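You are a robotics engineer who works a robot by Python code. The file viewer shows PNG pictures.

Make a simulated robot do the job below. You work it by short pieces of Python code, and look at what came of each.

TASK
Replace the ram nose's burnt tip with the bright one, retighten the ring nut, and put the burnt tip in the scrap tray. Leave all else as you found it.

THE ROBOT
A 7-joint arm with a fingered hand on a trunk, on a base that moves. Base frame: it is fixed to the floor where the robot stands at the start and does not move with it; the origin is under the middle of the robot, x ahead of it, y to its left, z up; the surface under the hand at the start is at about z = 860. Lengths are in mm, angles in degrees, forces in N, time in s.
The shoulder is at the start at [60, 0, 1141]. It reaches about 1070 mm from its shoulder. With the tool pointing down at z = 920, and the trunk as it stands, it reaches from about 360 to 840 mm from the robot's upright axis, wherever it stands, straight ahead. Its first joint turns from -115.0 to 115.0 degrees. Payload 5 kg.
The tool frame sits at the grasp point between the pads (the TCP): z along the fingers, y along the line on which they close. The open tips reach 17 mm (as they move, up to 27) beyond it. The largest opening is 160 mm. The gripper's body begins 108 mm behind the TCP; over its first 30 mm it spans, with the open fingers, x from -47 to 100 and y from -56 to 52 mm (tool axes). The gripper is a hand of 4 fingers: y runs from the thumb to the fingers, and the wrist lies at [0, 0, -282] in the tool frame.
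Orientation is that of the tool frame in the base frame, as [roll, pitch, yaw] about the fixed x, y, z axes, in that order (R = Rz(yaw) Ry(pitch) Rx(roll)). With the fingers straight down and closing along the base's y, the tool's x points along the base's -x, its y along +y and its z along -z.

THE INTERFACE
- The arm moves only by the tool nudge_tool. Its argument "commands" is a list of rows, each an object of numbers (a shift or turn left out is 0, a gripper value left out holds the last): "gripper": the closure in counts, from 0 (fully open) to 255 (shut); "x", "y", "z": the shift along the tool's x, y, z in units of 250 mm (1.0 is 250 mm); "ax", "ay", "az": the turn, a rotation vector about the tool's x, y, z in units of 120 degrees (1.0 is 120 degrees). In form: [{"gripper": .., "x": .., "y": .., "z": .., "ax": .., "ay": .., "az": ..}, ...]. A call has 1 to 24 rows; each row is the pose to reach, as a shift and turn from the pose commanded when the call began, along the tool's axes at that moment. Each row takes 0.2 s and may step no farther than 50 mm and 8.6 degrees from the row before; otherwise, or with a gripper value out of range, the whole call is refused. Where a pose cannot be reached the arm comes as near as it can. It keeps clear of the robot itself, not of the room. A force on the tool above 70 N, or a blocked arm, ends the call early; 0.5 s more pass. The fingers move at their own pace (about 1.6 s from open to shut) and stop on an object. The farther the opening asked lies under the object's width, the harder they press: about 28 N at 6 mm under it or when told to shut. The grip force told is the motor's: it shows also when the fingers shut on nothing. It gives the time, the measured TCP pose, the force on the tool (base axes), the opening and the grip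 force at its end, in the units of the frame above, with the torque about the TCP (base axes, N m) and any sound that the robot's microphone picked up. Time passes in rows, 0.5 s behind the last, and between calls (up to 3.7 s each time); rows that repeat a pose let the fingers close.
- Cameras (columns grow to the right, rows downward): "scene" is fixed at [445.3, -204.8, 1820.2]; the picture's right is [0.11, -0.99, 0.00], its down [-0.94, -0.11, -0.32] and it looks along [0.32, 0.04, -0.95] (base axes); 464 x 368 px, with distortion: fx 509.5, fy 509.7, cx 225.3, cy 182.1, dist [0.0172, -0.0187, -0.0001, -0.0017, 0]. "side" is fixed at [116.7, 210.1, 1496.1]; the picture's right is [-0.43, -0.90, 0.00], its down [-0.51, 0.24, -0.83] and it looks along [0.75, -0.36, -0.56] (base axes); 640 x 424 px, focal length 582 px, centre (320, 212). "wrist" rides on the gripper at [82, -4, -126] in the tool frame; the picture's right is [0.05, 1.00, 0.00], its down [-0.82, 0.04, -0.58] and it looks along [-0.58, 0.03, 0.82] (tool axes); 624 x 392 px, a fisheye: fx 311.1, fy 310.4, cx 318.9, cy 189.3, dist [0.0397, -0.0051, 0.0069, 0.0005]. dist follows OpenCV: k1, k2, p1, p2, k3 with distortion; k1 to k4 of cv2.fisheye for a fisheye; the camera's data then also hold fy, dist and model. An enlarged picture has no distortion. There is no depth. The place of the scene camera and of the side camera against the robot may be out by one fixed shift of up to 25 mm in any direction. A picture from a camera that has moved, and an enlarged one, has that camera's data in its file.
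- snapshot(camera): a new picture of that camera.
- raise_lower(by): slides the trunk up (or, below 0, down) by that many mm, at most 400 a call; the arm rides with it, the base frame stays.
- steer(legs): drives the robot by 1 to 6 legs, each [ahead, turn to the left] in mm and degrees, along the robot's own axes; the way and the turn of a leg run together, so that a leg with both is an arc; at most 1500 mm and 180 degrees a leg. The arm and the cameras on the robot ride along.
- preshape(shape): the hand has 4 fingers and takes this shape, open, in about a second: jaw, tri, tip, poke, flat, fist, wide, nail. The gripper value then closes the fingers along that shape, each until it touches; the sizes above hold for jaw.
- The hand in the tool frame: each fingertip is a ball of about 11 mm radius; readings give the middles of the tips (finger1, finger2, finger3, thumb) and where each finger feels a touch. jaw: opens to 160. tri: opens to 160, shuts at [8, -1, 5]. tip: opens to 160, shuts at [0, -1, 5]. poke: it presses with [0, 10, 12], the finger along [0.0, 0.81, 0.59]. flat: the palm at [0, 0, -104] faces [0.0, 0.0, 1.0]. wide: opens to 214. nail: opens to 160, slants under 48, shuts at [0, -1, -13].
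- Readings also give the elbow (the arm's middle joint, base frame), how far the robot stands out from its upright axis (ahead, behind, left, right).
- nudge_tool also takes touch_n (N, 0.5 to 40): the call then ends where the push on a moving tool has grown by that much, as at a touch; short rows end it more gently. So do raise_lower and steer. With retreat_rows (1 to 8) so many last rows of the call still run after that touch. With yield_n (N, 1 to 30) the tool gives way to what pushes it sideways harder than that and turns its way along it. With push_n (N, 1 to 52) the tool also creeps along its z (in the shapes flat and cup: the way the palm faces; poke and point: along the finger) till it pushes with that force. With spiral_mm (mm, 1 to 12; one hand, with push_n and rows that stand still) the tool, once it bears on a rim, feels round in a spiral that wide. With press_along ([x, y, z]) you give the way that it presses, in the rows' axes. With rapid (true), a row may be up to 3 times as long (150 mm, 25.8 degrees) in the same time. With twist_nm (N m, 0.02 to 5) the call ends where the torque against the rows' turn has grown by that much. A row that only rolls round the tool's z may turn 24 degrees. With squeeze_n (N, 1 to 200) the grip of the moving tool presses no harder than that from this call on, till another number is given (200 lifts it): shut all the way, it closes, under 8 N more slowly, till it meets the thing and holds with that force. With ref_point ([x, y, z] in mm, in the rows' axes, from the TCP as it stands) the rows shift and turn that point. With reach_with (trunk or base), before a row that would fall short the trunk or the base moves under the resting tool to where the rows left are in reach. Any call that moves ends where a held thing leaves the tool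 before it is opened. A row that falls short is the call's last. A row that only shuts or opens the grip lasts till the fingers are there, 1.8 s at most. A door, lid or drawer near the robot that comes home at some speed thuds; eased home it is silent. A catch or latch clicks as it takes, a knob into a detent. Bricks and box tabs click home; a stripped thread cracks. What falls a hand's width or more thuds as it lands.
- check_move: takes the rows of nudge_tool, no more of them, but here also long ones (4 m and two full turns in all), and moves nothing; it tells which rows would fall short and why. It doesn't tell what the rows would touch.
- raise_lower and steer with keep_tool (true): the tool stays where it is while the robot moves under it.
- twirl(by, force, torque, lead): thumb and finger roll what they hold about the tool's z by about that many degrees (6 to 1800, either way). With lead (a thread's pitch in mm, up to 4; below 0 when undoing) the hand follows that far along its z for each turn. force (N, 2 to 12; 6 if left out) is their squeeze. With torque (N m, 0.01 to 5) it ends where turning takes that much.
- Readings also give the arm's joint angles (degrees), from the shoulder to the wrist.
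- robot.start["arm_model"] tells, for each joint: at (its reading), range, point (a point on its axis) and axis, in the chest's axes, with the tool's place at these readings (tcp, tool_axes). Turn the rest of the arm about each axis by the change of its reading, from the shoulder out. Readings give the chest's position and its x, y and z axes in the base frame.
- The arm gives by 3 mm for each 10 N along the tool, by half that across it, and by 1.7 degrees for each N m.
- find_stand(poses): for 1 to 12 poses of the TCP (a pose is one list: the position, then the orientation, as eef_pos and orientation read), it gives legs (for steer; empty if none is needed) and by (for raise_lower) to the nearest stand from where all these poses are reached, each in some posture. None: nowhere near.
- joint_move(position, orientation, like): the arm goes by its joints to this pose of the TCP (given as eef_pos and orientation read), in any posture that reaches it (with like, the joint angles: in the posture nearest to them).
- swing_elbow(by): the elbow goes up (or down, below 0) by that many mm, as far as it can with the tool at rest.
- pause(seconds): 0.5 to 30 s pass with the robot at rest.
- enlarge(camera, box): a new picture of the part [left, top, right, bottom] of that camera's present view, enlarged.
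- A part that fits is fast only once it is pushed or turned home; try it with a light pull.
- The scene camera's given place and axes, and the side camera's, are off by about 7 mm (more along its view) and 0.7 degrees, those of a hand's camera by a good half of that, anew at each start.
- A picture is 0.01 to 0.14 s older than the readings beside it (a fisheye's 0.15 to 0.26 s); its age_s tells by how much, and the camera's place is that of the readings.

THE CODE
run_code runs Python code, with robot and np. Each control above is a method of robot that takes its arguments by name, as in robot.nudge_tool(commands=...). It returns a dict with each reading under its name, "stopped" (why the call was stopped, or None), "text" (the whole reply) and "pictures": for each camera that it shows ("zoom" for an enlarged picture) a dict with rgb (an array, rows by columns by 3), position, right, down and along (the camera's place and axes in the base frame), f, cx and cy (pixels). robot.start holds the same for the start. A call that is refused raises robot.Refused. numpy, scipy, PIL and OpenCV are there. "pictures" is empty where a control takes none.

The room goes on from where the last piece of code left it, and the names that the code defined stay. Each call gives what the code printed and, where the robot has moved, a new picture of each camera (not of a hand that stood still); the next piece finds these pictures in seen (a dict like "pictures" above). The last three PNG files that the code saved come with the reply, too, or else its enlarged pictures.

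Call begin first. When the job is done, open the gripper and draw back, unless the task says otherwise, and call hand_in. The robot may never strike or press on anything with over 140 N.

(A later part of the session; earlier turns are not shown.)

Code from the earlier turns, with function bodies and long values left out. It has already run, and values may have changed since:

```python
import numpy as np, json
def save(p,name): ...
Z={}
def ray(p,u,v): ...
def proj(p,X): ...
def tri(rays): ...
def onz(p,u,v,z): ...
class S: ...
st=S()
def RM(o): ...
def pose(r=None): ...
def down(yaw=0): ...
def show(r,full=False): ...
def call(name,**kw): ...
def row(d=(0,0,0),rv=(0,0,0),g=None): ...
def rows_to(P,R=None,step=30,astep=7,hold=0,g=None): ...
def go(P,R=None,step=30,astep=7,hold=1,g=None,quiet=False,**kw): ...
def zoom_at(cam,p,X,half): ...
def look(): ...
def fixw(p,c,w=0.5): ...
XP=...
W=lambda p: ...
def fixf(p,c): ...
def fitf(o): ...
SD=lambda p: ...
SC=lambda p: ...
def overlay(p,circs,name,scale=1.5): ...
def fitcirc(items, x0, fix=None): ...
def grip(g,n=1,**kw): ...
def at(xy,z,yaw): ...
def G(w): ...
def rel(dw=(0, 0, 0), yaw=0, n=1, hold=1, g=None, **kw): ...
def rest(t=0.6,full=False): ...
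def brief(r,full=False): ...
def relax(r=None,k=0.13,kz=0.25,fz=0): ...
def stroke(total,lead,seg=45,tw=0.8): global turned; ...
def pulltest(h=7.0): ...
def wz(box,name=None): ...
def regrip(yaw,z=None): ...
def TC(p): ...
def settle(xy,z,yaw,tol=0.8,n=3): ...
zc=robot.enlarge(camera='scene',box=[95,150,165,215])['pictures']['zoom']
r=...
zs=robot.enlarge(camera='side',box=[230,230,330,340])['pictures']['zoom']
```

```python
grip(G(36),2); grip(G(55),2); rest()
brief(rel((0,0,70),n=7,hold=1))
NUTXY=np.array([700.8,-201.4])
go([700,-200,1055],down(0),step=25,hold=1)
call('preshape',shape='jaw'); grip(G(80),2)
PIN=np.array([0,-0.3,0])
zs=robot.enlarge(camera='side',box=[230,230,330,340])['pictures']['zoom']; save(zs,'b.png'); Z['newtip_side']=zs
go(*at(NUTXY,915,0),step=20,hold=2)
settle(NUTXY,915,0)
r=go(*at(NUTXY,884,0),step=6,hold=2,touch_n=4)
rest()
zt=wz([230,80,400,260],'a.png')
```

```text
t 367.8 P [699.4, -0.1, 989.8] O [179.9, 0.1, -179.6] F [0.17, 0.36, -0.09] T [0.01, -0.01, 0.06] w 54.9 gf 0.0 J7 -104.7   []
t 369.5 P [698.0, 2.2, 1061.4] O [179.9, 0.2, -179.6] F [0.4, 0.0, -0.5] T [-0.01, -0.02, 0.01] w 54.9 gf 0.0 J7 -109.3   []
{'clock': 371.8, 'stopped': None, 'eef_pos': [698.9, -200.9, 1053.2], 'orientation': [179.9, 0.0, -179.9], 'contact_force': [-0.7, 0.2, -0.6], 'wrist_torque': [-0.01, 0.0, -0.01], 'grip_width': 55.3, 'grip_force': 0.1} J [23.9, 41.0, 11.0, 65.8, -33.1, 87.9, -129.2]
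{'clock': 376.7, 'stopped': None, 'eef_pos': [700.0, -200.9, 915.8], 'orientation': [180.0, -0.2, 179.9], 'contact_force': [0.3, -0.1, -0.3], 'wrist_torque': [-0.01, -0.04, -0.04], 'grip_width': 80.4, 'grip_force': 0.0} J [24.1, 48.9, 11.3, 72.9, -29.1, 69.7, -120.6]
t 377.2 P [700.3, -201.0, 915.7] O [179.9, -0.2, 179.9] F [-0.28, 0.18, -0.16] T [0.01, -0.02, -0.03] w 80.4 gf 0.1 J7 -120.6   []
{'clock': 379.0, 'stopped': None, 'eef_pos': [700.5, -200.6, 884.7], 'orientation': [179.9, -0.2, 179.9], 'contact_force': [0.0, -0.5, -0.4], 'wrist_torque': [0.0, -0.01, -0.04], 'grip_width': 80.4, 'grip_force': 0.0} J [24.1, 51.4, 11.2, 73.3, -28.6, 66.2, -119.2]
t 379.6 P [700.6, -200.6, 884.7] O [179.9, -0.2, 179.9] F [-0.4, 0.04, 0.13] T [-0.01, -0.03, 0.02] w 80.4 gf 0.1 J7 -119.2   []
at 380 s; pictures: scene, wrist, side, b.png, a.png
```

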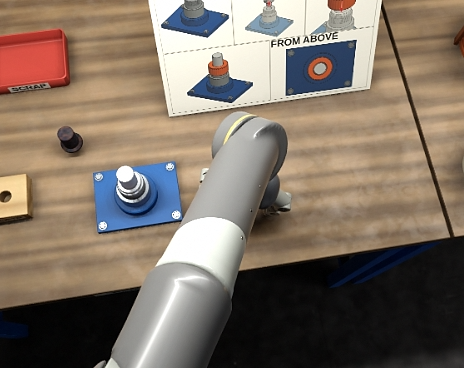

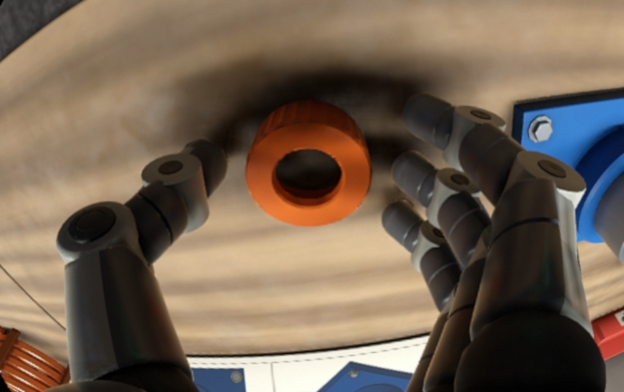

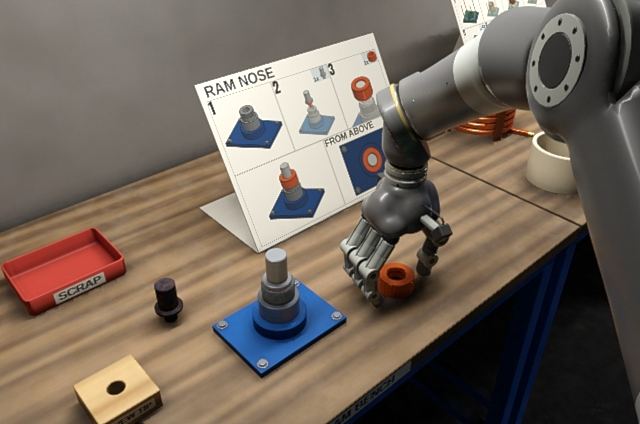

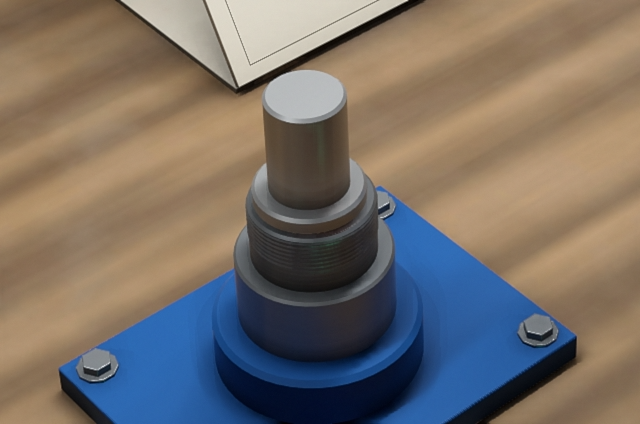

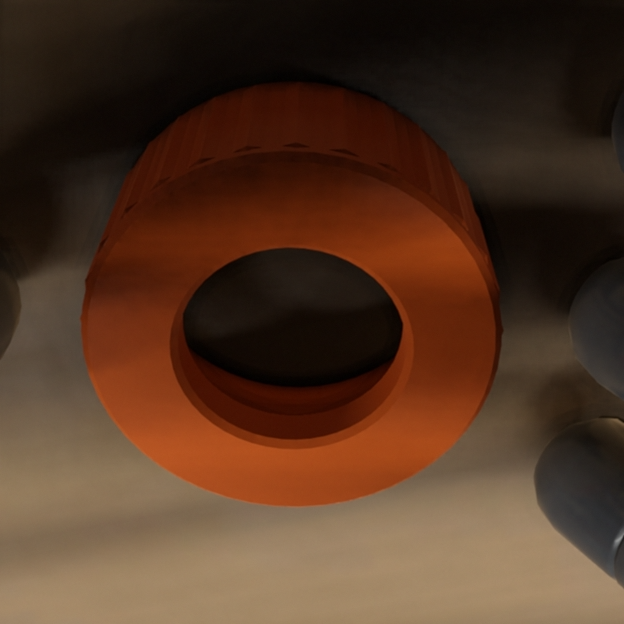

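```python
brief(rel((0,-1.1,-0.8),hold=2,touch_n=4))
grip(G(61),2); grip(255,2); rest(1.4)
zt=wz([230,80,400,260],'a.png')
brief(rel((0,0,20),n=5,hold=1)); rest()
go([700.5,-201,1045],down(0),step=20,hold=1)
go(*at([699.9,0],1045,30),step=20,hold=2)
settle([699.9,0],1032,30)
rest()
zt=wz([230,80,400,260],'b.png')
zs=robot.enlarge(camera='side',box=[225,205,335,325])['pictures']['zoom']; save(zs,'c.png')
```

```text
t 380.4 P [699.3, -202.2, 883.5] O [179.9, -0.2, 179.9] F [-0.16, -0.09, 0.28] T [-0.04, -0.01, 0.01] w 80.4 gf 0.1 J7 -119.2   []
t 384.1 P [699.3, -202.5, 883.4] O [179.9, -0.2, 179.9] F [0.18, 0.4, -0.06] T [0.03, 0.01, 0.01] w 41.9 gf 28.0 J7 -119.3   ['touch: [[24.0, 15.0, 6.0], [0.1, 29.1, 7.6], [-23.8, 19.3, 6.2], [-0.3, -28.1, 3.7]]']
t 385.4 P [700.9, -204.8, 905.6] O [179.9, -0.1, 179.9] F [-0.5, -0.1, -2.4] T [-0.02, -0.02, 0.0] w 41.7 gf 27.9 J7 -120.4   ['touch: [[23.8, 14.0, 5.7], [-0.2, 29.5, 7.1], [-24.6, 19.7, 5.9], [0.3, -28.2, 4.0]]']
t 386.0 P [701.1, -203.9, 902.8] O [179.9, -0.2, 179.9] F [0.29, 0.12, -2.22] T [-0.01, -0.02, -0.01] w 41.7 gf 28.2 J7 -120.4   ['touch: [[24.5, 13.7, 6.1], [-0.6, 29.8, 7.4], [-24.0, 19.0, 5.2], [-0.1, -27.6, 4.7]]']
{'clock': 388.2, 'stopped': None, 'eef_pos': [700.4, -198.6, 1045.4], 'orientation': [179.9, -0.2, 179.9], 'contact_force': [0.1, 0.2, -2.7], 'wrist_torque': [-0.04, 0.03, -0.03], 'grip_width': 41.7, 'grip_force': 27.6} J [23.6, 41.6, 11.1, 66.2, -33.0, 87.0, -128.3]
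{'clock': 390.7, 'stopped': None, 'eef_pos': [699.9, -1.3, 1043.9], 'orientation': [-179.7, 0.0, -149.9], 'contact_force': [0.1, 0.8, -2.2], 'wrist_torque': [0.0, -0.05, -0.02], 'grip_width': 42.4, 'grip_force': 28.4} J [12.2, 37.0, 19.3, 75.7, -36.1, 81.9, -135.5]
t 394.3 P [700.5, -0.6, 1033.6] O [179.8, 0.2, -149.9] F [0.2, -0.1, -3.4] T [0.05, -0.01, 0.02] w 42.4 gf 28.6 J7 -135.2   ['touch: [[24.1, 13.4, 5.7], [0.2, 29.5, 6.4], [-23.6, 19.0, 6.3], [0.4, -27.0, 3.7]]']
t 394.9 P [700.4, -0.5, 1033.4] O [179.8, 0.2, -149.9] F [-0.13, 0.06, -2.25] T [0.01, 0.0, 0.0] w 42.4 gf 28.4 J7 -135.2   ['touch: [[24.0, 13.7, 6.7], [0.2, 29.5, 6.0], [-24.2, 19.6, 6.5], [0.1, -27.6, 3.5]]']
at 395 s; pictures: scene, wrist, side, a.png, b.png, c.png
```

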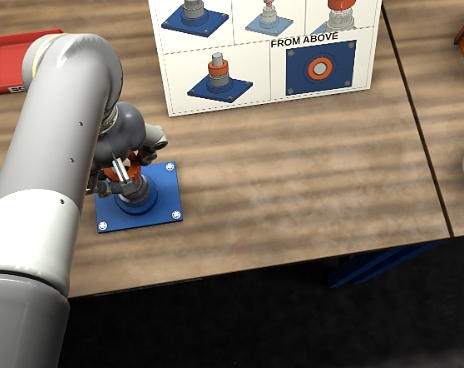

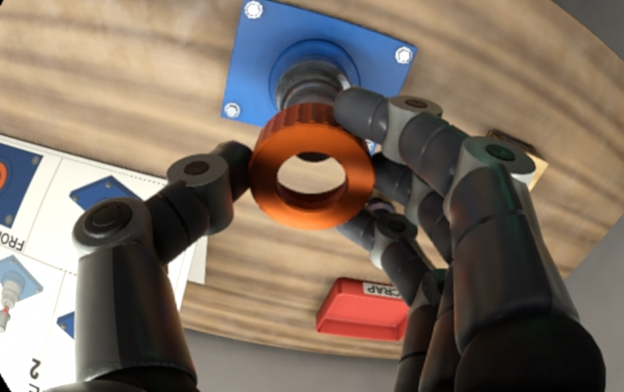

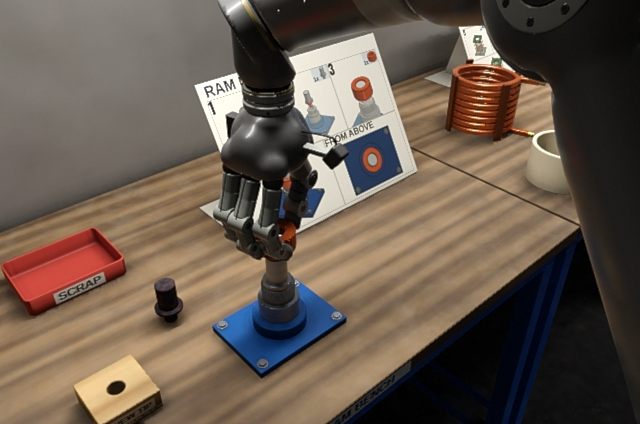

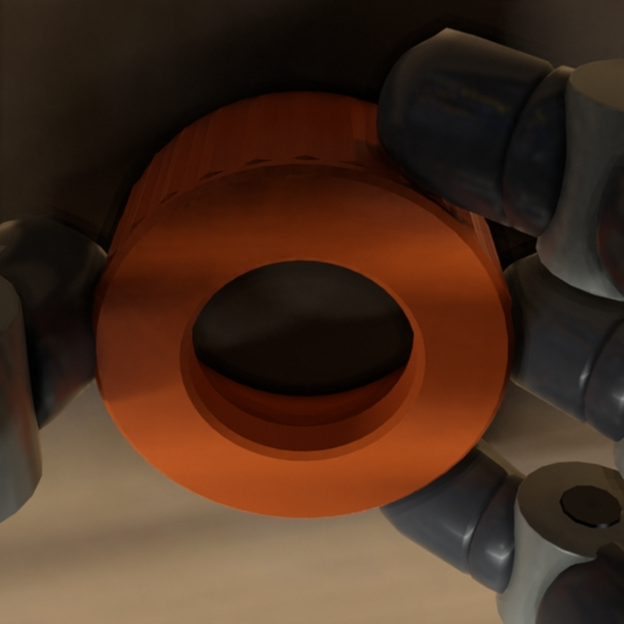

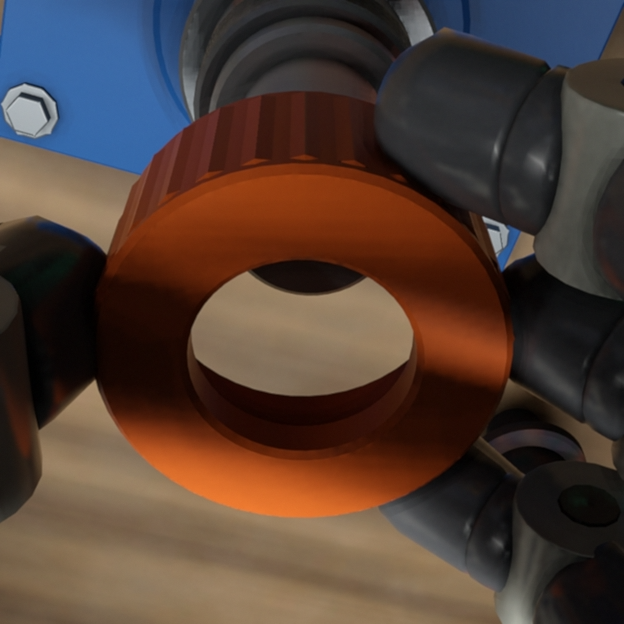

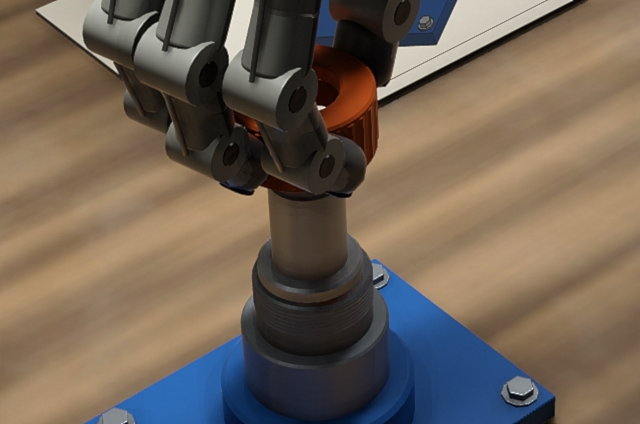

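```python
nc,_=fitcirc([(TC(zt),[(97,335),(513,345),(303,165),(305,517),(150,455),(455,458)])],[0,0,-8,29],fix={3:29}); print(nc,_)
nc2,_=fitcirc([(TC(zt),[(97,335),(513,345),(303,165),(305,517),(150,455),(455,458)])],[0,0,-8,29],fix={2:-8.3}); print(nc2,_)
print('tip far edge',onz(TC(zt),307,294,34.4))
print('bolt FR', onz(W(zt),29,110,879),XP['FR'])
PIN=np.array([-1.2,0.5,0])
settle([699.9,0],1018,30)
r=rel((0,0,-22),n=11,hold=1,touch_n=3); brief(r); rest()
zt=wz([230,80,400,260],'a.png')
```

```text
[-1.86  0.99 -6.67 29.  ] [-0.18  0.09  0.17  0.55 -0.16 -0.49 -0.  ]
[-0.76  0.97 -8.3  28.6 ] [-0.17  0.09  0.17  0.54 -0.15 -0.48 -0.  ]
tip far edge [-15.     1.35  34.4 ]
bolt FR [764.88 -52.71 879.  ] [765.67 -52.72 879.27]
t 398.1 P [697.4, -0.5, 1019.1] O [179.9, 0.2, -150.0] F [-0.4, -0.1, -2.9] T [0.0, -0.01, 0.01] w 42.4 gf 27.7 J7 -134.2   ['touch: [[23.2, 14.5, 6.2], [0.0, 29.0, 6.0], [-24.2, 18.8, 5.6], [0.5, -27.9, 4.8]]']
t 400.7 P [697.3, -0.1, 996.3] O [179.9, 0.2, -150.0] F [0.4, 0.0, -1.6] T [0.0, 0.0, 0.02] w 42.4 gf 27.7 J7 -132.5   ['touch: [[24.1, 13.6, 5.5], [-0.1, 29.3, 5.7], [-23.8, 18.6, 6.2], [0.0, -27.9, 4.1]]']
t 401.3 P [697.3, -0.1, 996.3] O [179.9, 0.2, -150.0] F [0.55, 0.1, -2.37] T [-0.02, 0.02, -0.05] w 42.4 gf 28.7 J7 -132.5   ['touch: [[23.8, 13.3, 6.0], [0.1, 29.1, 5.8], [-24.4, 18.7, 5.4], [-0.3, -27.9, 3.8]]']
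at 401 s; pictures: scene, wrist, side, a.png
```

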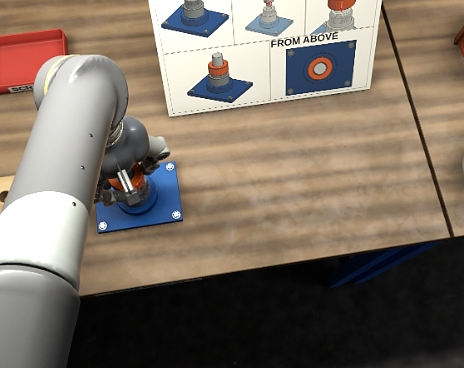

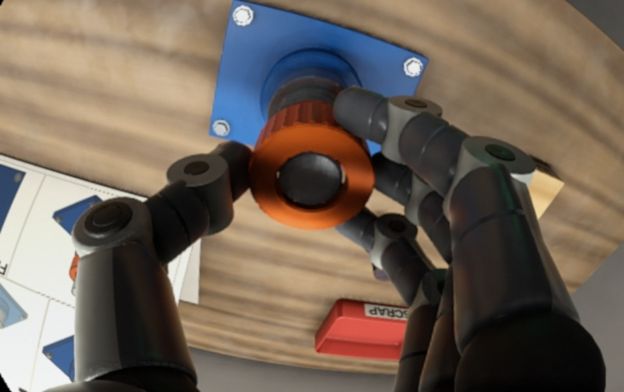

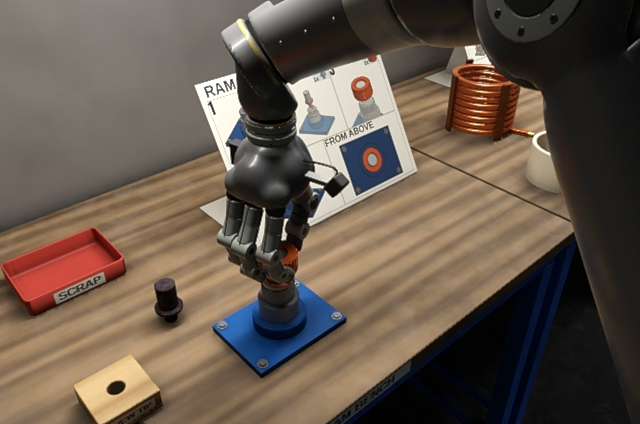

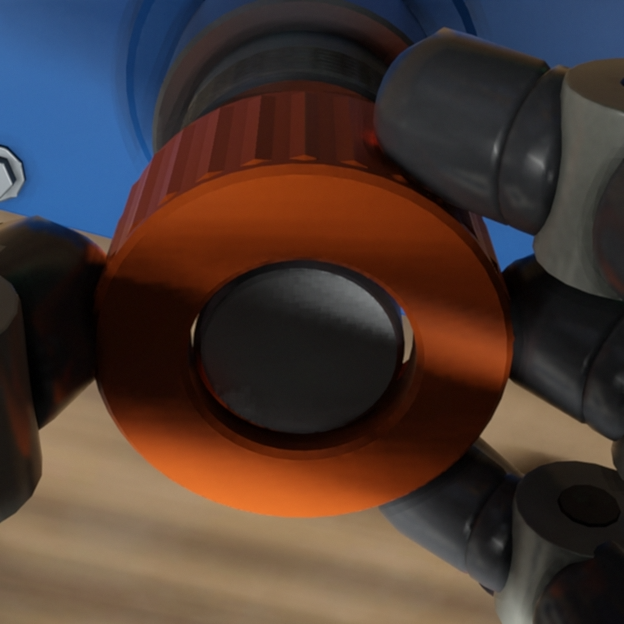

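```python
r=rel((1.3,0.1,-4),n=2,hold=1,touch_n=4); brief(r)
r=rel((0,0,-16),n=8,hold=1,touch_n=4); brief(r); rest()
if not r['stopped']:
    d,F=relax()
    r=rel((d[0],d[1],-14),n=14,hold=1,touch_n=5); brief(r); rest()
zt=wz([230,80,400,260],'a.png')
zs=robot.enlarge(camera='side',box=[230,230,330,340])['pictures']['zoom']; save(zs,'b.png')
```

```text
t 402.1 P [699.4, 0.3, 992.9] O [179.9, 0.1, -150.0] F [-0.6, -0.9, -2.8] T [0.05, 0.02, -0.01] w 42.4 gf 28.0 J7 -132.4   ['touch: [[24.2, 14.7, 5.5], [-0.4, 29.0, 5.8], [-23.8, 19.4, 6.4], [0.2, -27.9, 4.3]]']
t 404.1 P [699.4, 0.9, 977.0] O [179.9, 0.1, -150.0] F [0.2, 0.5, -3.1] T [0.02, -0.03, 0.0] w 42.4 gf 28.3 J7 -131.3   ['touch: [[23.7, 13.9, 6.2], [-0.5, 29.2, 6.3], [-23.9, 18.8, 5.9], [-0.1, -28.6, 3.9]]']
t 404.7 P [699.5, 0.8, 977.2] O [179.9, 0.2, -150.0] F [-0.5, 0.28, -2.56] T [0.01, 0.0, 0.0] w 42.4 gf 28.2 J7 -131.3   ['touch: [[24.0, 13.9, 6.5], [-0.7, 29.5, 5.5], [-24.2, 18.5, 6.1], [-0.4, -28.0, 4.2]]']
t 408.3 P [698.8, -0.4, 967.0] O [179.7, 0.3, -150.0] F [-0.4, -0.1, -1.3] T [0.11, 0.03, 0.01] w 42.4 gf 28.0 J7 -131.0 STOP stopped in row 13: the force on the tool changed by as much as was asked; the commanded pose now lies on the row's line, as far along as the tool got ['touch: [[23.7, 13.9, 6.0], [0.3, 28.7, 5.6], [-24.0, 18.6, 6.0], [-0.5, -27.5, 4.1]]', "stopped in row 13: the force on the tool changed by as much as was asked; the commanded pose now lies on the row's line, as far along as the tool got"]
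t 408.9 P [698.9, -0.4, 966.9] O [180.0, -0.1, -150.0] F [-2.42, -0.27, -0.56] T [0.17, 0.06, 0.0] w 42.4 gf 27.7 J7 -130.9   ['touch: [[23.6, 14.5, 5.3], [0.2, 28.8, 5.2], [-24.2, 18.6, 5.9], [-0.5, -27.6, 4.3]]']
at 409 s; pictures: scene, wrist, side, a.png, b.png
```

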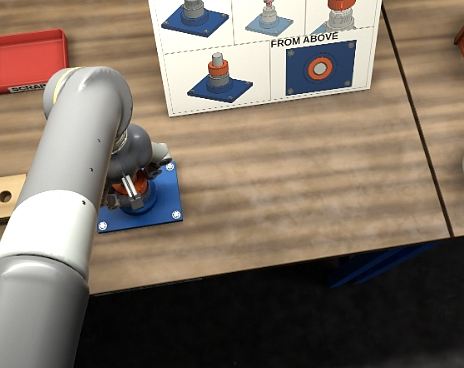

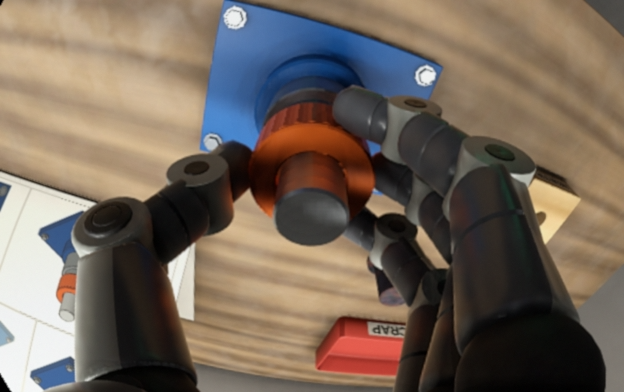

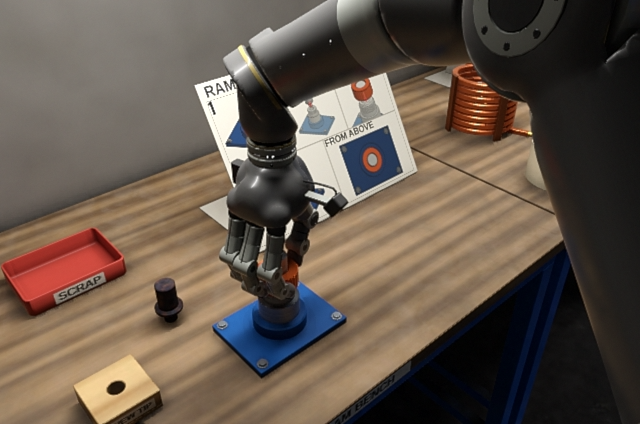

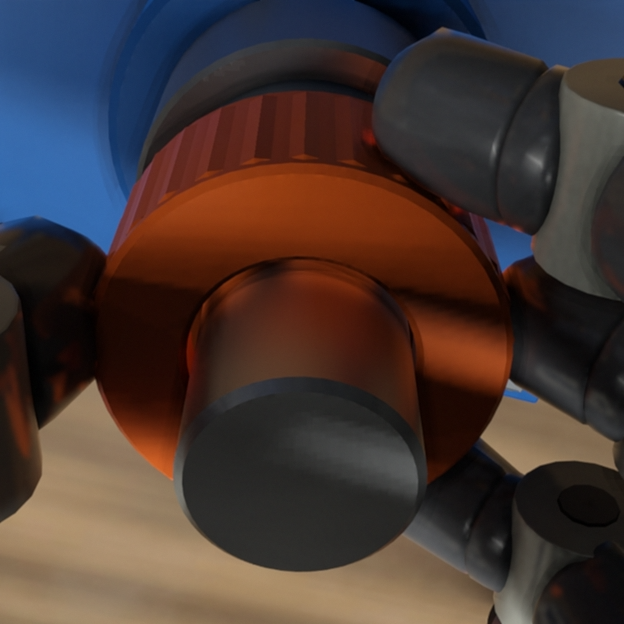

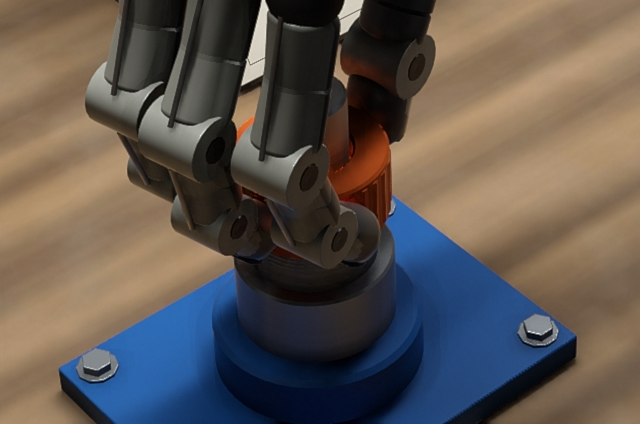

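```python
turned=0
def tstroke(total,fz=2.0,seg=45,tw=0.3,astep=7):
    global turned
    n=int(round(abs(total)/seg)); a=total/n
    for i in range(n):
        d,F=relax(fz=fz)
        y0=st.r['orientation'][2]
        r=rel(d+[0,0,2.0*a/360],yaw=a,n=int(np.ceil(abs(a)/astep)),hold=1,twist_nm=tw)
        turned+=(r['orientation'][2]-y0+180)%360-180
        print(round(turned),'F0',F,end=' '); brief2(r)
        if r['stopped']: return r
    return r
def brief2(r):
    extra=[l for l in r['text'].split('\n') if not l.startswith(('clock','eef_pos','orientation','contact_force','mean force','wrist_torque','grip_','shape','fingertips','joint angles','elbow','trunk','robot x','stands','chest','at ','joints allow','touch'))]
    print('P',r['eef_pos'],'O',r['orientation'],'F',r['contact_force'],'T',r['wrist_torque'],'w',r['grip_width'],extra)
r=tstroke(-180,fz=3)
rest()
if not r['stopped']:
    r=rel((0,0,4),n=4,hold=1,touch_n=6); brief2(r); rest()
zt=wz([230,80,400,260],'a.png')
zs=robot.enlarge(camera='side',box=[230,230,330,340])['pictures']['zoom']; save(zs,'b.png')
```

```text
-45 F0 [-3.05 -0.22  0.08] P [698.0, -0.2, 966.9] O [179.8, 0.1, 164.7] F [-0.9, -0.5, -0.4] T [0.09, -0.01, 0.06] w 42.4 []
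-90 F0 [-1.29  0.05 -0.24] P [699.5, 0.5, 967.9] O [179.7, 0.2, 119.8] F [0.1, 0.6, 1.7] T [0.05, -0.05, 0.06] w 42.4 []
-135 F0 [0.59 1.04 0.59] P [699.5, 1.1, 966.0] O [179.6, 0.1, 74.8] F [3.4, 1.6, 4.9] T [0.04, 0.01, 0.05] w 42.4 []
-181 F0 [2.49 1.42 4.4 ] P [701.4, 1.0, 967.8] O [179.7, -0.1, 29.5] F [3.8, -1.2, 0.7] T [0.05, -0.02, 0.05] w 42.4 []
t 418.5 P [701.5, 1.0, 967.8] O [179.7, -0.1, 29.5] F [3.22, -1.41, 1.36] T [0.04, -0.01, 0.05] w 42.4 gf 28.3 J7 31.6   ['touch: [[23.7, 14.4, 6.3], [1.1, 28.5, 5.8], [-24.0, 17.8, 6.5], [0.0, -28.4, 3.5]]']
P [701.4, 0.9, 968.0] O [179.8, -0.1, 29.6] F [3.8, 0.7, -2.1] T [0.0, 0.0, 0.03] w 42.4 ["stopped in row 5: the force on the tool changed by as much as was asked; the commanded pose now lies on the row's line, as far along as the tool got"]
t 420.8 P [701.4, 0.9, 968.0] O [179.8, -0.1, 29.6] F [2.71, -0.13, -2.73] T [0.01, 0.01, 0.03] w 42.4 gf 27.8 J7 31.4   ['touch: [[23.7, 14.2, 6.2], [0.3, 28.7, 5.7], [-24.8, 17.5, 6.6], [0.5, -27.8, 4.3]]']
at 421 s; pictures: scene, wrist, side, a.png, b.png
```

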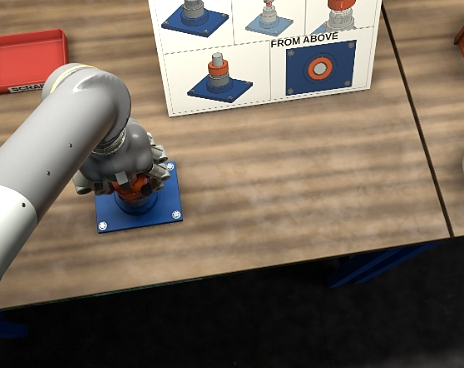

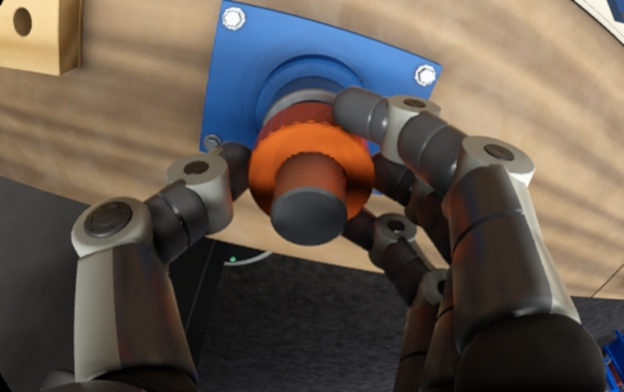

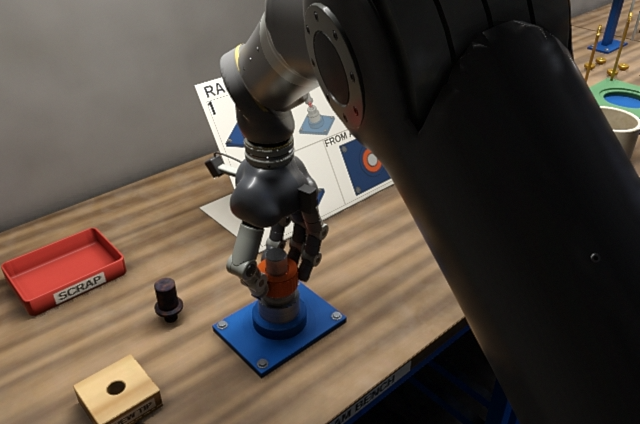

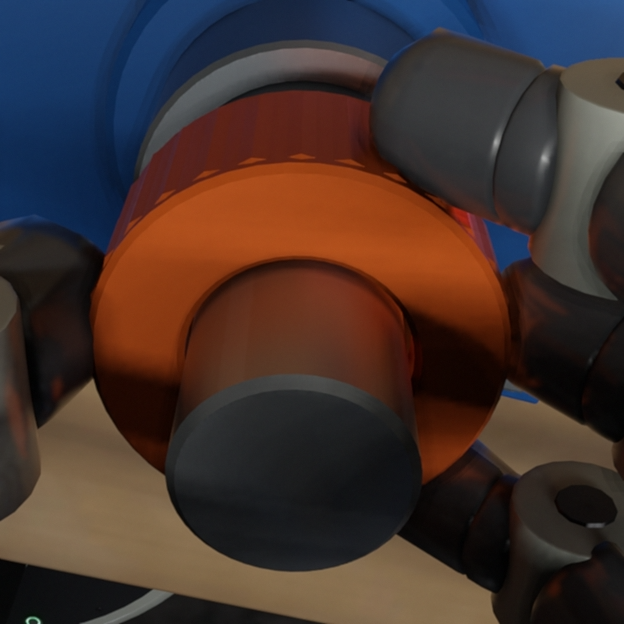

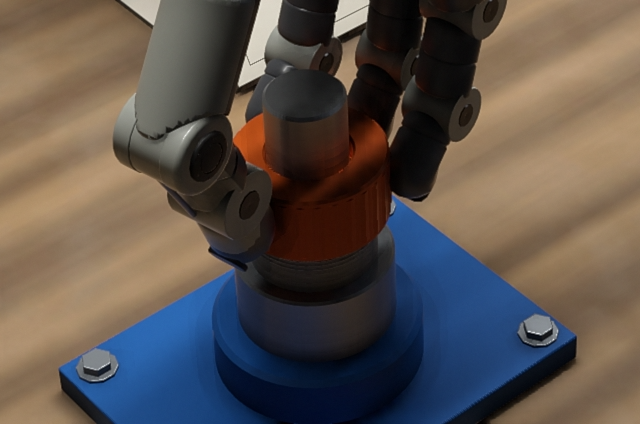

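```python
PIN=np.array([0,-0.3,0])
def regrip2(yaw_to,z):
    grip(G(78),1); call('pause',seconds=0.5)
    y0=st.r['orientation'][2]+180
    dy=(yaw_to-y0)%360
    r=rel(yaw=dy,n=int(np.ceil(abs(dy)/8)),hold=1); call('pause',seconds=0.5)
    P,R=at([699.9,0],z,yaw_to); e=P-pose()[0]
    go(P-0.3*e,R,hold=1,quiet=True)
    grip(G(60),1); grip(255,2); r=call('pause',seconds=1.2); brief(r)
    return r
for k in range(5):
    regrip2(30,967+2*turned/360); r=tstroke(-180,fz=1)
    if r['stopped']: break
rest()
zt=wz([230,80,400,260],'a.png')
zs=robot.enlarge(camera='side',box=[230,230,330,340])['pictures']['zoom']; save(zs,'b.png')
```

```text
t 432.4 P [699.7, 1.9, 964.9] O [-180.0, 0.1, -150.1] F [-0.02, 0.0, -0.2] T [0.04, 0.09, -0.04] w 41.8 gf 27.8 J7 -130.0   ['touch: [[24.0, 15.0, 6.1], [-1.1, 27.0, 6.9], [-23.8, 13.8, 6.0], [0.8, -29.9, 4.1]]']
-226 F0 [ 0.27 -0.61  0.09] P [700.9, 1.6, 965.6] O [-180.0, 0.1, 164.7] F [3.5, -1.8, 0.5] T [0.04, 0.02, 0.07] w 41.7 []
-271 F0 [ 3.31 -2.   -0.02] P [701.0, 0.3, 964.4] O [179.9, 0.2, 119.9] F [1.9, -2.1, 0.1] T [0.06, -0.04, 0.05] w 41.6 []
-316 F0 [ 1.58 -3.42  0.36] P [701.2, -2.0, 964.9] O [179.8, -0.1, 75.1] F [2.7, -1.9, -0.1] T [0.0, 0.0, 0.05] w 41.6 []
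-361 F0 [ 2.28 -2.88  0.21] P [700.1, -1.1, 964.2] O [179.9, 0.0, 29.8] F [-3.0, -2.3, 1.2] T [-0.03, -0.02, 0.04] w 41.6 []
t 454.0 P [700.3, -0.7, 963.3] O [179.7, -0.3, -150.0] F [0.07, -0.32, 0.22] T [0.08, 0.03, -0.01] w 41.5 gf 28.1 J7 -130.1   ['touch: [[24.0, 17.0, 6.1], [0.1, 28.8, 5.8], [-24.1, 14.7, 5.9], [-0.3, -28.9, 3.9]]']
-406 F0 [ 0.51 -0.96 -0.19] P [700.3, -1.0, 963.3] O [-179.6, -0.3, 165.2] F [-1.2, 0.4, -2.6] T [0.14, -0.06, 0.01] w 41.7 []
-451 F0 [-1.19  0.03 -3.06] P [699.6, 0.4, 962.5] O [179.9, 0.0, 119.8] F [-2.9, 1.4, -0.5] T [0.04, 0.0, 0.06] w 41.7 []
-496 F0 [-2.46 -0.78 -0.62] P [699.3, 0.5, 962.2] O [179.9, 0.1, 74.8] F [-2.9, -1.8, 0.0] T [-0.02, -0.06, 0.05] w 41.7 []
-541 F0 [-2.29 -0.64 -0.11] P [699.9, 1.0, 962.0] O [-179.9, 0.4, 30.0] F [-3.2, 0.9, 1.0] T [-0.05, -0.04, 0.03] w 42.1 []
t 475.5 P [700.6, -1.2, 962.6] O [-180.0, -0.2, -150.0] F [0.33, 0.11, -0.07] T [0.06, 0.0, -0.01] w 41.5 gf 28.5 J7 -129.7   ['touch: [[23.4, 15.5, 6.3], [0.2, 28.9, 6.1], [-23.7, 17.7, 5.2], [0.4, -28.2, 5.0]]']
-586 F0 [ 0.99 -0.62 -0.07] P [699.2, 0.1, 961.1] O [179.9, 0.0, 164.7] F [-3.6, -0.2, -0.1] T [0.04, 0.0, 0.06] w 41.2 []
-631 F0 [-3.87 -1.58 -0.04] P [698.7, 0.2, 960.1] O [179.8, 0.0, 120.0] F [-1.9, 2.6, 0.3] T [-0.02, -0.03, 0.06] w 41.2 []
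-676 F0 [-1.59  2.57  0.21] P [700.6, 0.3, 960.3] O [179.9, -0.2, 75.1] F [-1.7, 3.9, -0.1] T [-0.07, 0.01, 0.05] w 41.2 []
-721 F0 [-1.96  4.17 -0.43] P [700.4, 1.3, 962.2] O [179.9, -0.3, 29.9] F [0.9, 1.3, -0.1] T [0.02, -0.05, 0.05] w 40.8 []
t 496.5 P [700.8, 1.1, 960.7] O [179.6, -0.2, -149.8] F [-0.43, 0.43, -0.02] T [0.05, 0.04, -0.02] w 41.8 gf 27.6 J7 -129.8   ['touch: [[23.9, 16.1, 6.7], [0.2, 28.9, 6.8], [-24.2, 14.6, 6.1], [-0.2, -29.0, 4.3]]']
-766 F0 [ 0.82 -0.4  -0.01] P [701.0, 1.1, 960.4] O [179.9, -0.3, 165.3] F [-0.4, -3.6, 0.3] T [0.01, -0.02, 0.05] w 41.5 []
-811 F0 [-0.09 -3.02  0.48] P [701.3, -0.2, 960.2] O [179.8, -0.3, 119.8] F [-0.2, -3.8, 2.3] T [-0.01, -0.03, 0.05] w 41.5 []
-856 F0 [-0.4  -2.81  2.05] P [701.1, -0.5, 960.0] O [-179.7, 0.0, 74.9] F [-3.6, -0.4, 1.1] T [-0.04, -0.09, 0.05] w 41.5 []
-901 F0 [-2.88 -0.9   0.77] P [699.2, -1.1, 959.6] O [180.0, -0.1, 30.0] F [0.2, -0.6, 0.7] T [-0.02, -0.04, 0.04] w 41.5 []
t 517.3 P [699.9, 0.7, 960.3] O [-179.8, -0.1, -150.0] F [0.54, -0.64, 0.05] T [0.03, 0.08, 0.0] w 42.3 gf 27.7 J7 -129.0   ['touch: [[24.0, 16.5, 6.5], [0.5, 29.1, 5.9], [-23.6, 15.6, 5.6], [-0.5, -27.8, 3.7]]']
-947 F0 [ 1.19 -1.7   0.18] P [700.7, 0.2, 960.8] O [179.9, 0.0, 164.5] F [-0.9, -1.9, 0.3] T [0.03, -0.03, 0.04] w 42.3 []
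-991 F0 [-1.33 -0.74  0.27] P [700.2, 0.2, 960.4] O [179.9, 0.2, 120.0] F [-1.0, 0.0, 0.1] T [0.06, -0.03, 0.04] w 42.1 []
-1037 F0 [-1.56  0.04 -0.46] P [698.8, -0.6, 959.4] O [179.6, 0.1, 74.5] F [-4.1, 1.8, 0.6] T [0.07, -0.04, 0.02] w 41.6 []
-1082 F0 [-4.14  1.65  0.12] P [698.6, -0.1, 959.1] O [179.7, -0.1, 29.8] F [-1.5, -0.2, 0.7] T [-0.04, -0.02, 0.05] w 41.3 []
t 526.8 P [698.6, -0.1, 959.1] O [179.7, -0.1, 29.9] F [-0.49, 0.05, 0.51] T [-0.04, -0.06, 0.02] w 41.3 gf 28.6 J7 32.7   ['touch: [[24.0, 15.9, 5.7], [0.0, 29.5, 6.3], [-23.9, 15.8, 6.9], [0.1, -27.8, 3.8]]']
at 527 s; pictures: scene, wrist, side, a.png, b.png
```

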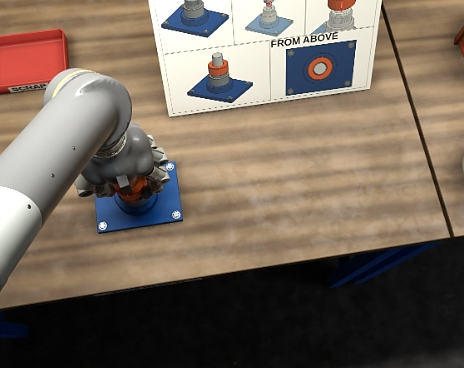

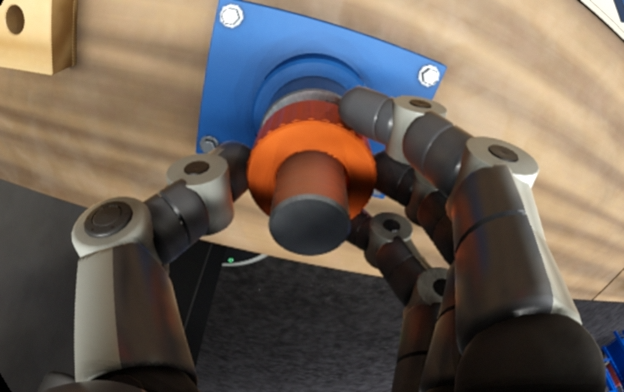

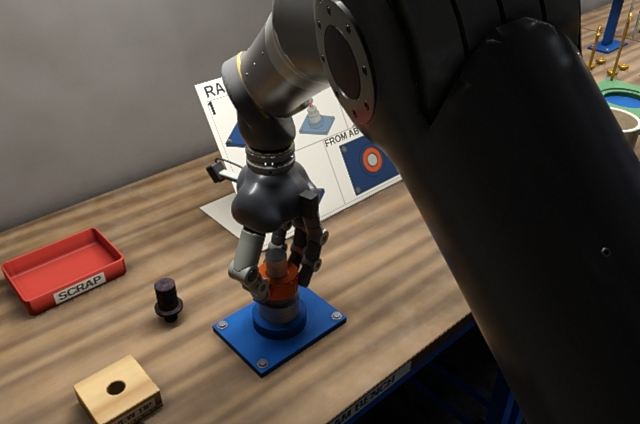

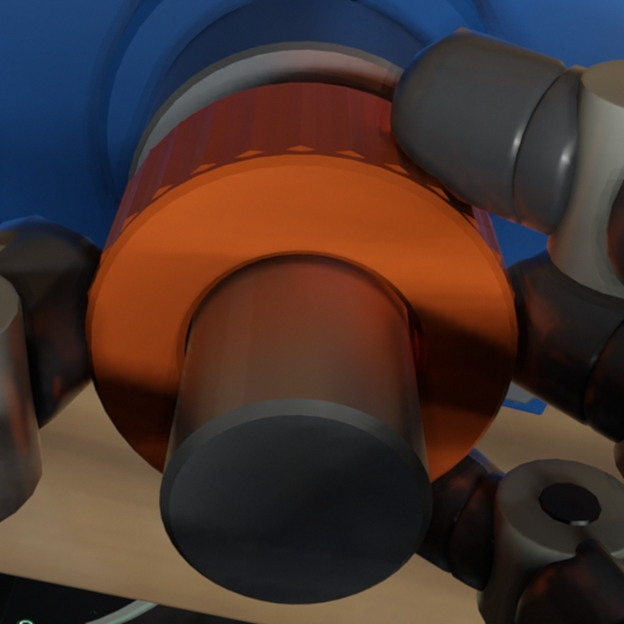

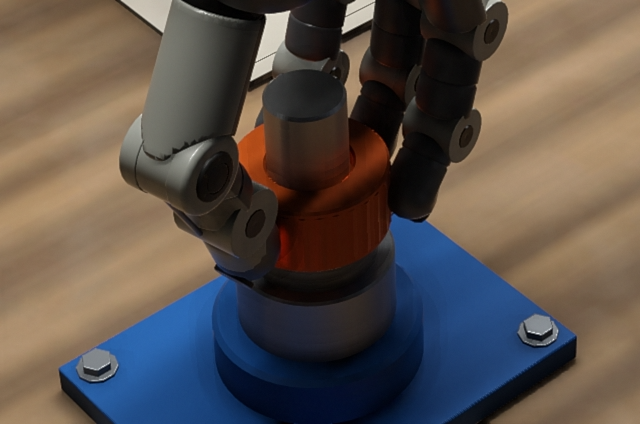

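```python
for k in range(3):
    regrip2(30,960); r=tstroke(-180,fz=1,astep=3,tw=0.25)
    if r['stopped']: break
rest()
zt=wz([230,80,400,260],'a.png')
zs=robot.enlarge(camera='side',box=[230,230,330,340])['pictures']['zoom']; save(zs,'b.png')
```

```text
t 538.3 P [699.5, -0.8, 960.3] O [-180.0, -0.1, -150.0] F [-0.1, 0.05, -0.11] T [0.03, 0.02, -0.03] w 41.4 gf 28.4 J7 -128.9   ['touch: [[25.0, 15.4, 6.6], [-0.7, 29.0, 5.9], [-24.5, 17.2, 7.3], [-0.1, -28.9, 4.6]]']
-1127 F0 [ 0.24 -0.5   0.06] P [699.6, -0.4, 960.1] O [-180.0, -0.2, 164.9] F [-5.1, -0.9, 0.3] T [0.09, 0.06, 0.06] w 41.4 []
-1172 F0 [-3.73 -2.01 -0.31] P [699.6, -0.2, 958.1] O [-179.9, 0.0, 119.9] F [-1.1, 2.2, 0.0] T [0.07, -0.06, 0.03] w 41.4 []
-1217 F0 [-1.64  2.46 -0.23] P [699.9, -0.0, 957.9] O [179.7, -0.1, 74.8] F [-1.2, 2.4, -0.1] T [0.0, -0.03, 0.07] w 41.1 []
-1262 F0 [-1.12  2.14  0.08] P [699.7, -0.9, 958.2] O [179.6, 0.0, 30.0] F [2.0, 2.8, -0.1] T [0.02, 0.03, 0.08] w 41.3 []
t 565.2 P [699.2, 1.3, 957.9] O [-179.8, -0.1, -150.1] F [-0.1, 0.08, 0.14] T [0.08, 0.12, -0.03] w 42.1 gf 28.1 J7 -128.5   ['touch: [[24.5, 12.7, 6.3], [0.2, 27.2, 6.5], [-24.7, 13.7, 5.4], [-0.9, -31.3, 2.9]]']
-1307 F0 [ 0.08 -0.47  0.03] P [699.9, 1.6, 957.5] O [179.9, -0.2, 164.8] F [1.6, 4.7, 0.8] T [0.09, 0.0, 0.04] w 42.1 []
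-1352 F0 [1.2  4.36 0.23] P [701.2, 0.7, 957.0] O [179.6, 0.1, 119.9] F [2.4, 0.7, -0.2] T [0.06, -0.05, 0.09] w 42.1 []
-1396 F0 [ 2.93  0.86 -0.24] P [701.6, 0.0, 956.5] O [179.7, 0.2, 74.9] F [5.4, -1.1, 0.5] T [0.01, -0.11, 0.0] w 42.0 []
-1442 F0 [ 5.66 -0.9   0.32] P [701.2, -1.7, 957.3] O [179.5, -0.2, 29.7] F [0.0, -2.7, -0.5] T [-0.06, -0.01, 0.04] w 42.0 []
t 592.7 P [699.1, -0.2, 958.6] O [179.7, -0.1, -149.6] F [0.15, -0.16, 0.02] T [0.07, 0.0, -0.01] w 42.3 gf 27.7 J7 -129.6   ['touch: [[24.4, 16.8, 5.4], [-0.2, 29.2, 6.3], [-24.1, 17.0, 5.9], [0.2, -27.6, 4.1]]']
-1479 F0 [ 0.34 -0.61 -0.03] P [699.0, 0.0, 958.5] O [179.5, -0.3, 172.5] F [-1.0, -0.2, -0.8] T [0.04, -0.02, 0.1] w 41.7 ['stopped in row 14: the torque grew by the amount asked; the commanded pose is now the measured one']
t 598.0 P [699.0, 0.0, 958.5] O [179.5, -0.3, 172.5] F [-0.48, -0.06, -0.14] T [0.06, 0.0, 0.11] w 41.7 gf 28.1 J7 -95.1   ['touch: [[24.2, 16.2, 6.0], [0.3, 29.9, 6.0], [-23.8, 16.7, 6.1], [0.3, -28.5, 4.2]]']
at 598 s; pictures: scene, wrist, side, a.png, b.png
```

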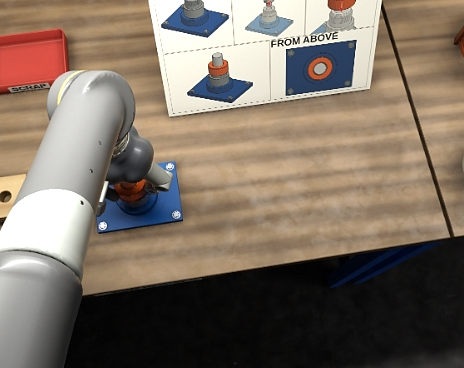

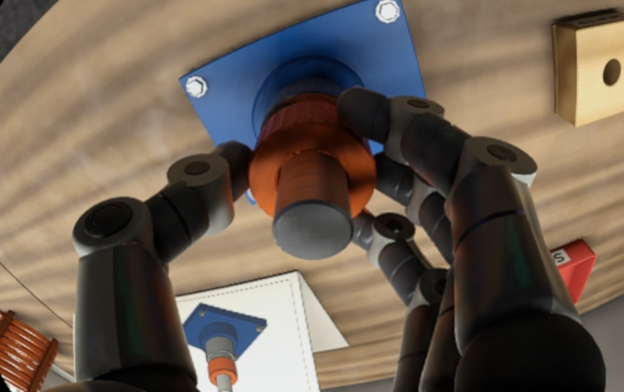

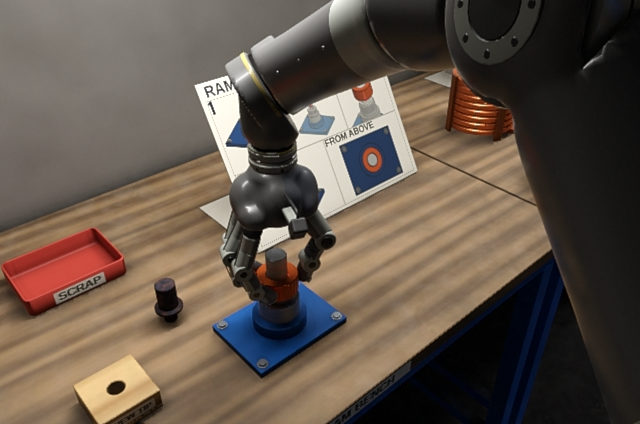

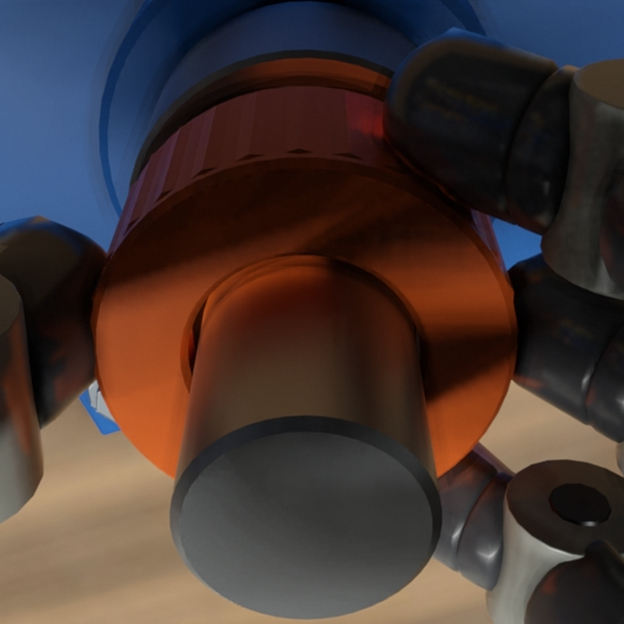

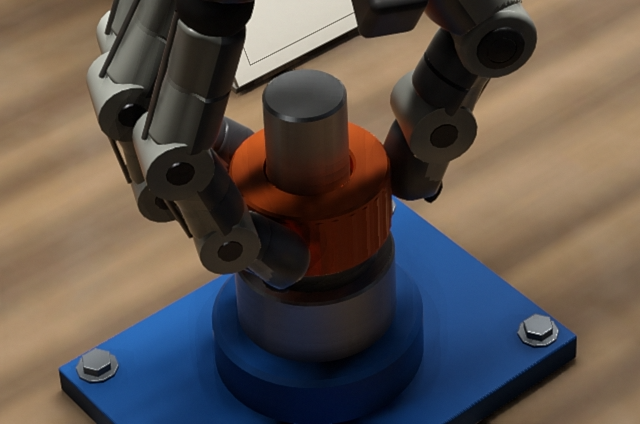

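```python
za=zt
for i in range(10):
    rel(yaw=-0.7,n=1,hold=0); r=call('pause',seconds=0.5); brief2(r)
    if r['wrist_torque'][2]>0.7: break
zt=wz([230,80,400,260],'a.png')
```

```text
P [699.0, 0.0, 958.5] O [179.5, -0.4, 172.2] F [-0.4, -0.4, 0.5] T [0.06, -0.03, 0.15] w 41.7 []
P [698.9, 0.0, 958.4] O [179.4, -0.2, 171.8] F [-0.8, -0.7, 0.3] T [0.01, -0.01, 0.24] w 41.7 []
P [699.0, 0.0, 958.7] O [179.7, -0.4, 170.7] F [-0.5, -1.1, -0.3] T [0.08, 0.04, 0.25] w 41.7 []
P [699.0, 0.0, 958.6] O [179.5, -0.3, 170.3] F [-1.8, -0.9, 0.2] T [0.08, 0.01, 0.28] w 41.7 []
P [699.0, 0.0, 958.6] O [179.6, -0.2, 169.5] F [-0.6, 0.9, 0.1] T [0.1, 0.01, 0.28] w 41.7 []
P [699.0, 0.1, 958.6] O [179.6, -0.3, 169.0] F [-0.6, -2.0, -0.4] T [0.05, 0.02, 0.3] w 41.7 []
P [699.0, 0.2, 958.6] O [179.6, -0.4, 168.2] F [-2.3, -2.8, -0.8] T [0.0, -0.02, 0.32] w 42.0 []
P [699.0, 0.2, 958.6] O [179.4, -0.4, 167.7] F [-1.7, -3.1, 0.2] T [0.01, 0.03, 0.32] w 42.0 []
P [699.0, 0.2, 958.5] O [179.4, -0.4, 166.7] F [-1.2, -2.5, 0.2] T [0.07, 0.0, 0.33] w 42.0 []
P [699.0, 0.2, 958.6] O [179.4, -0.5, 166.2] F [-3.0, -2.4, -0.9] T [0.01, 0.02, 0.35] w 41.7 []
at 608 s; pictures: scene, wrist, side, a.png
```

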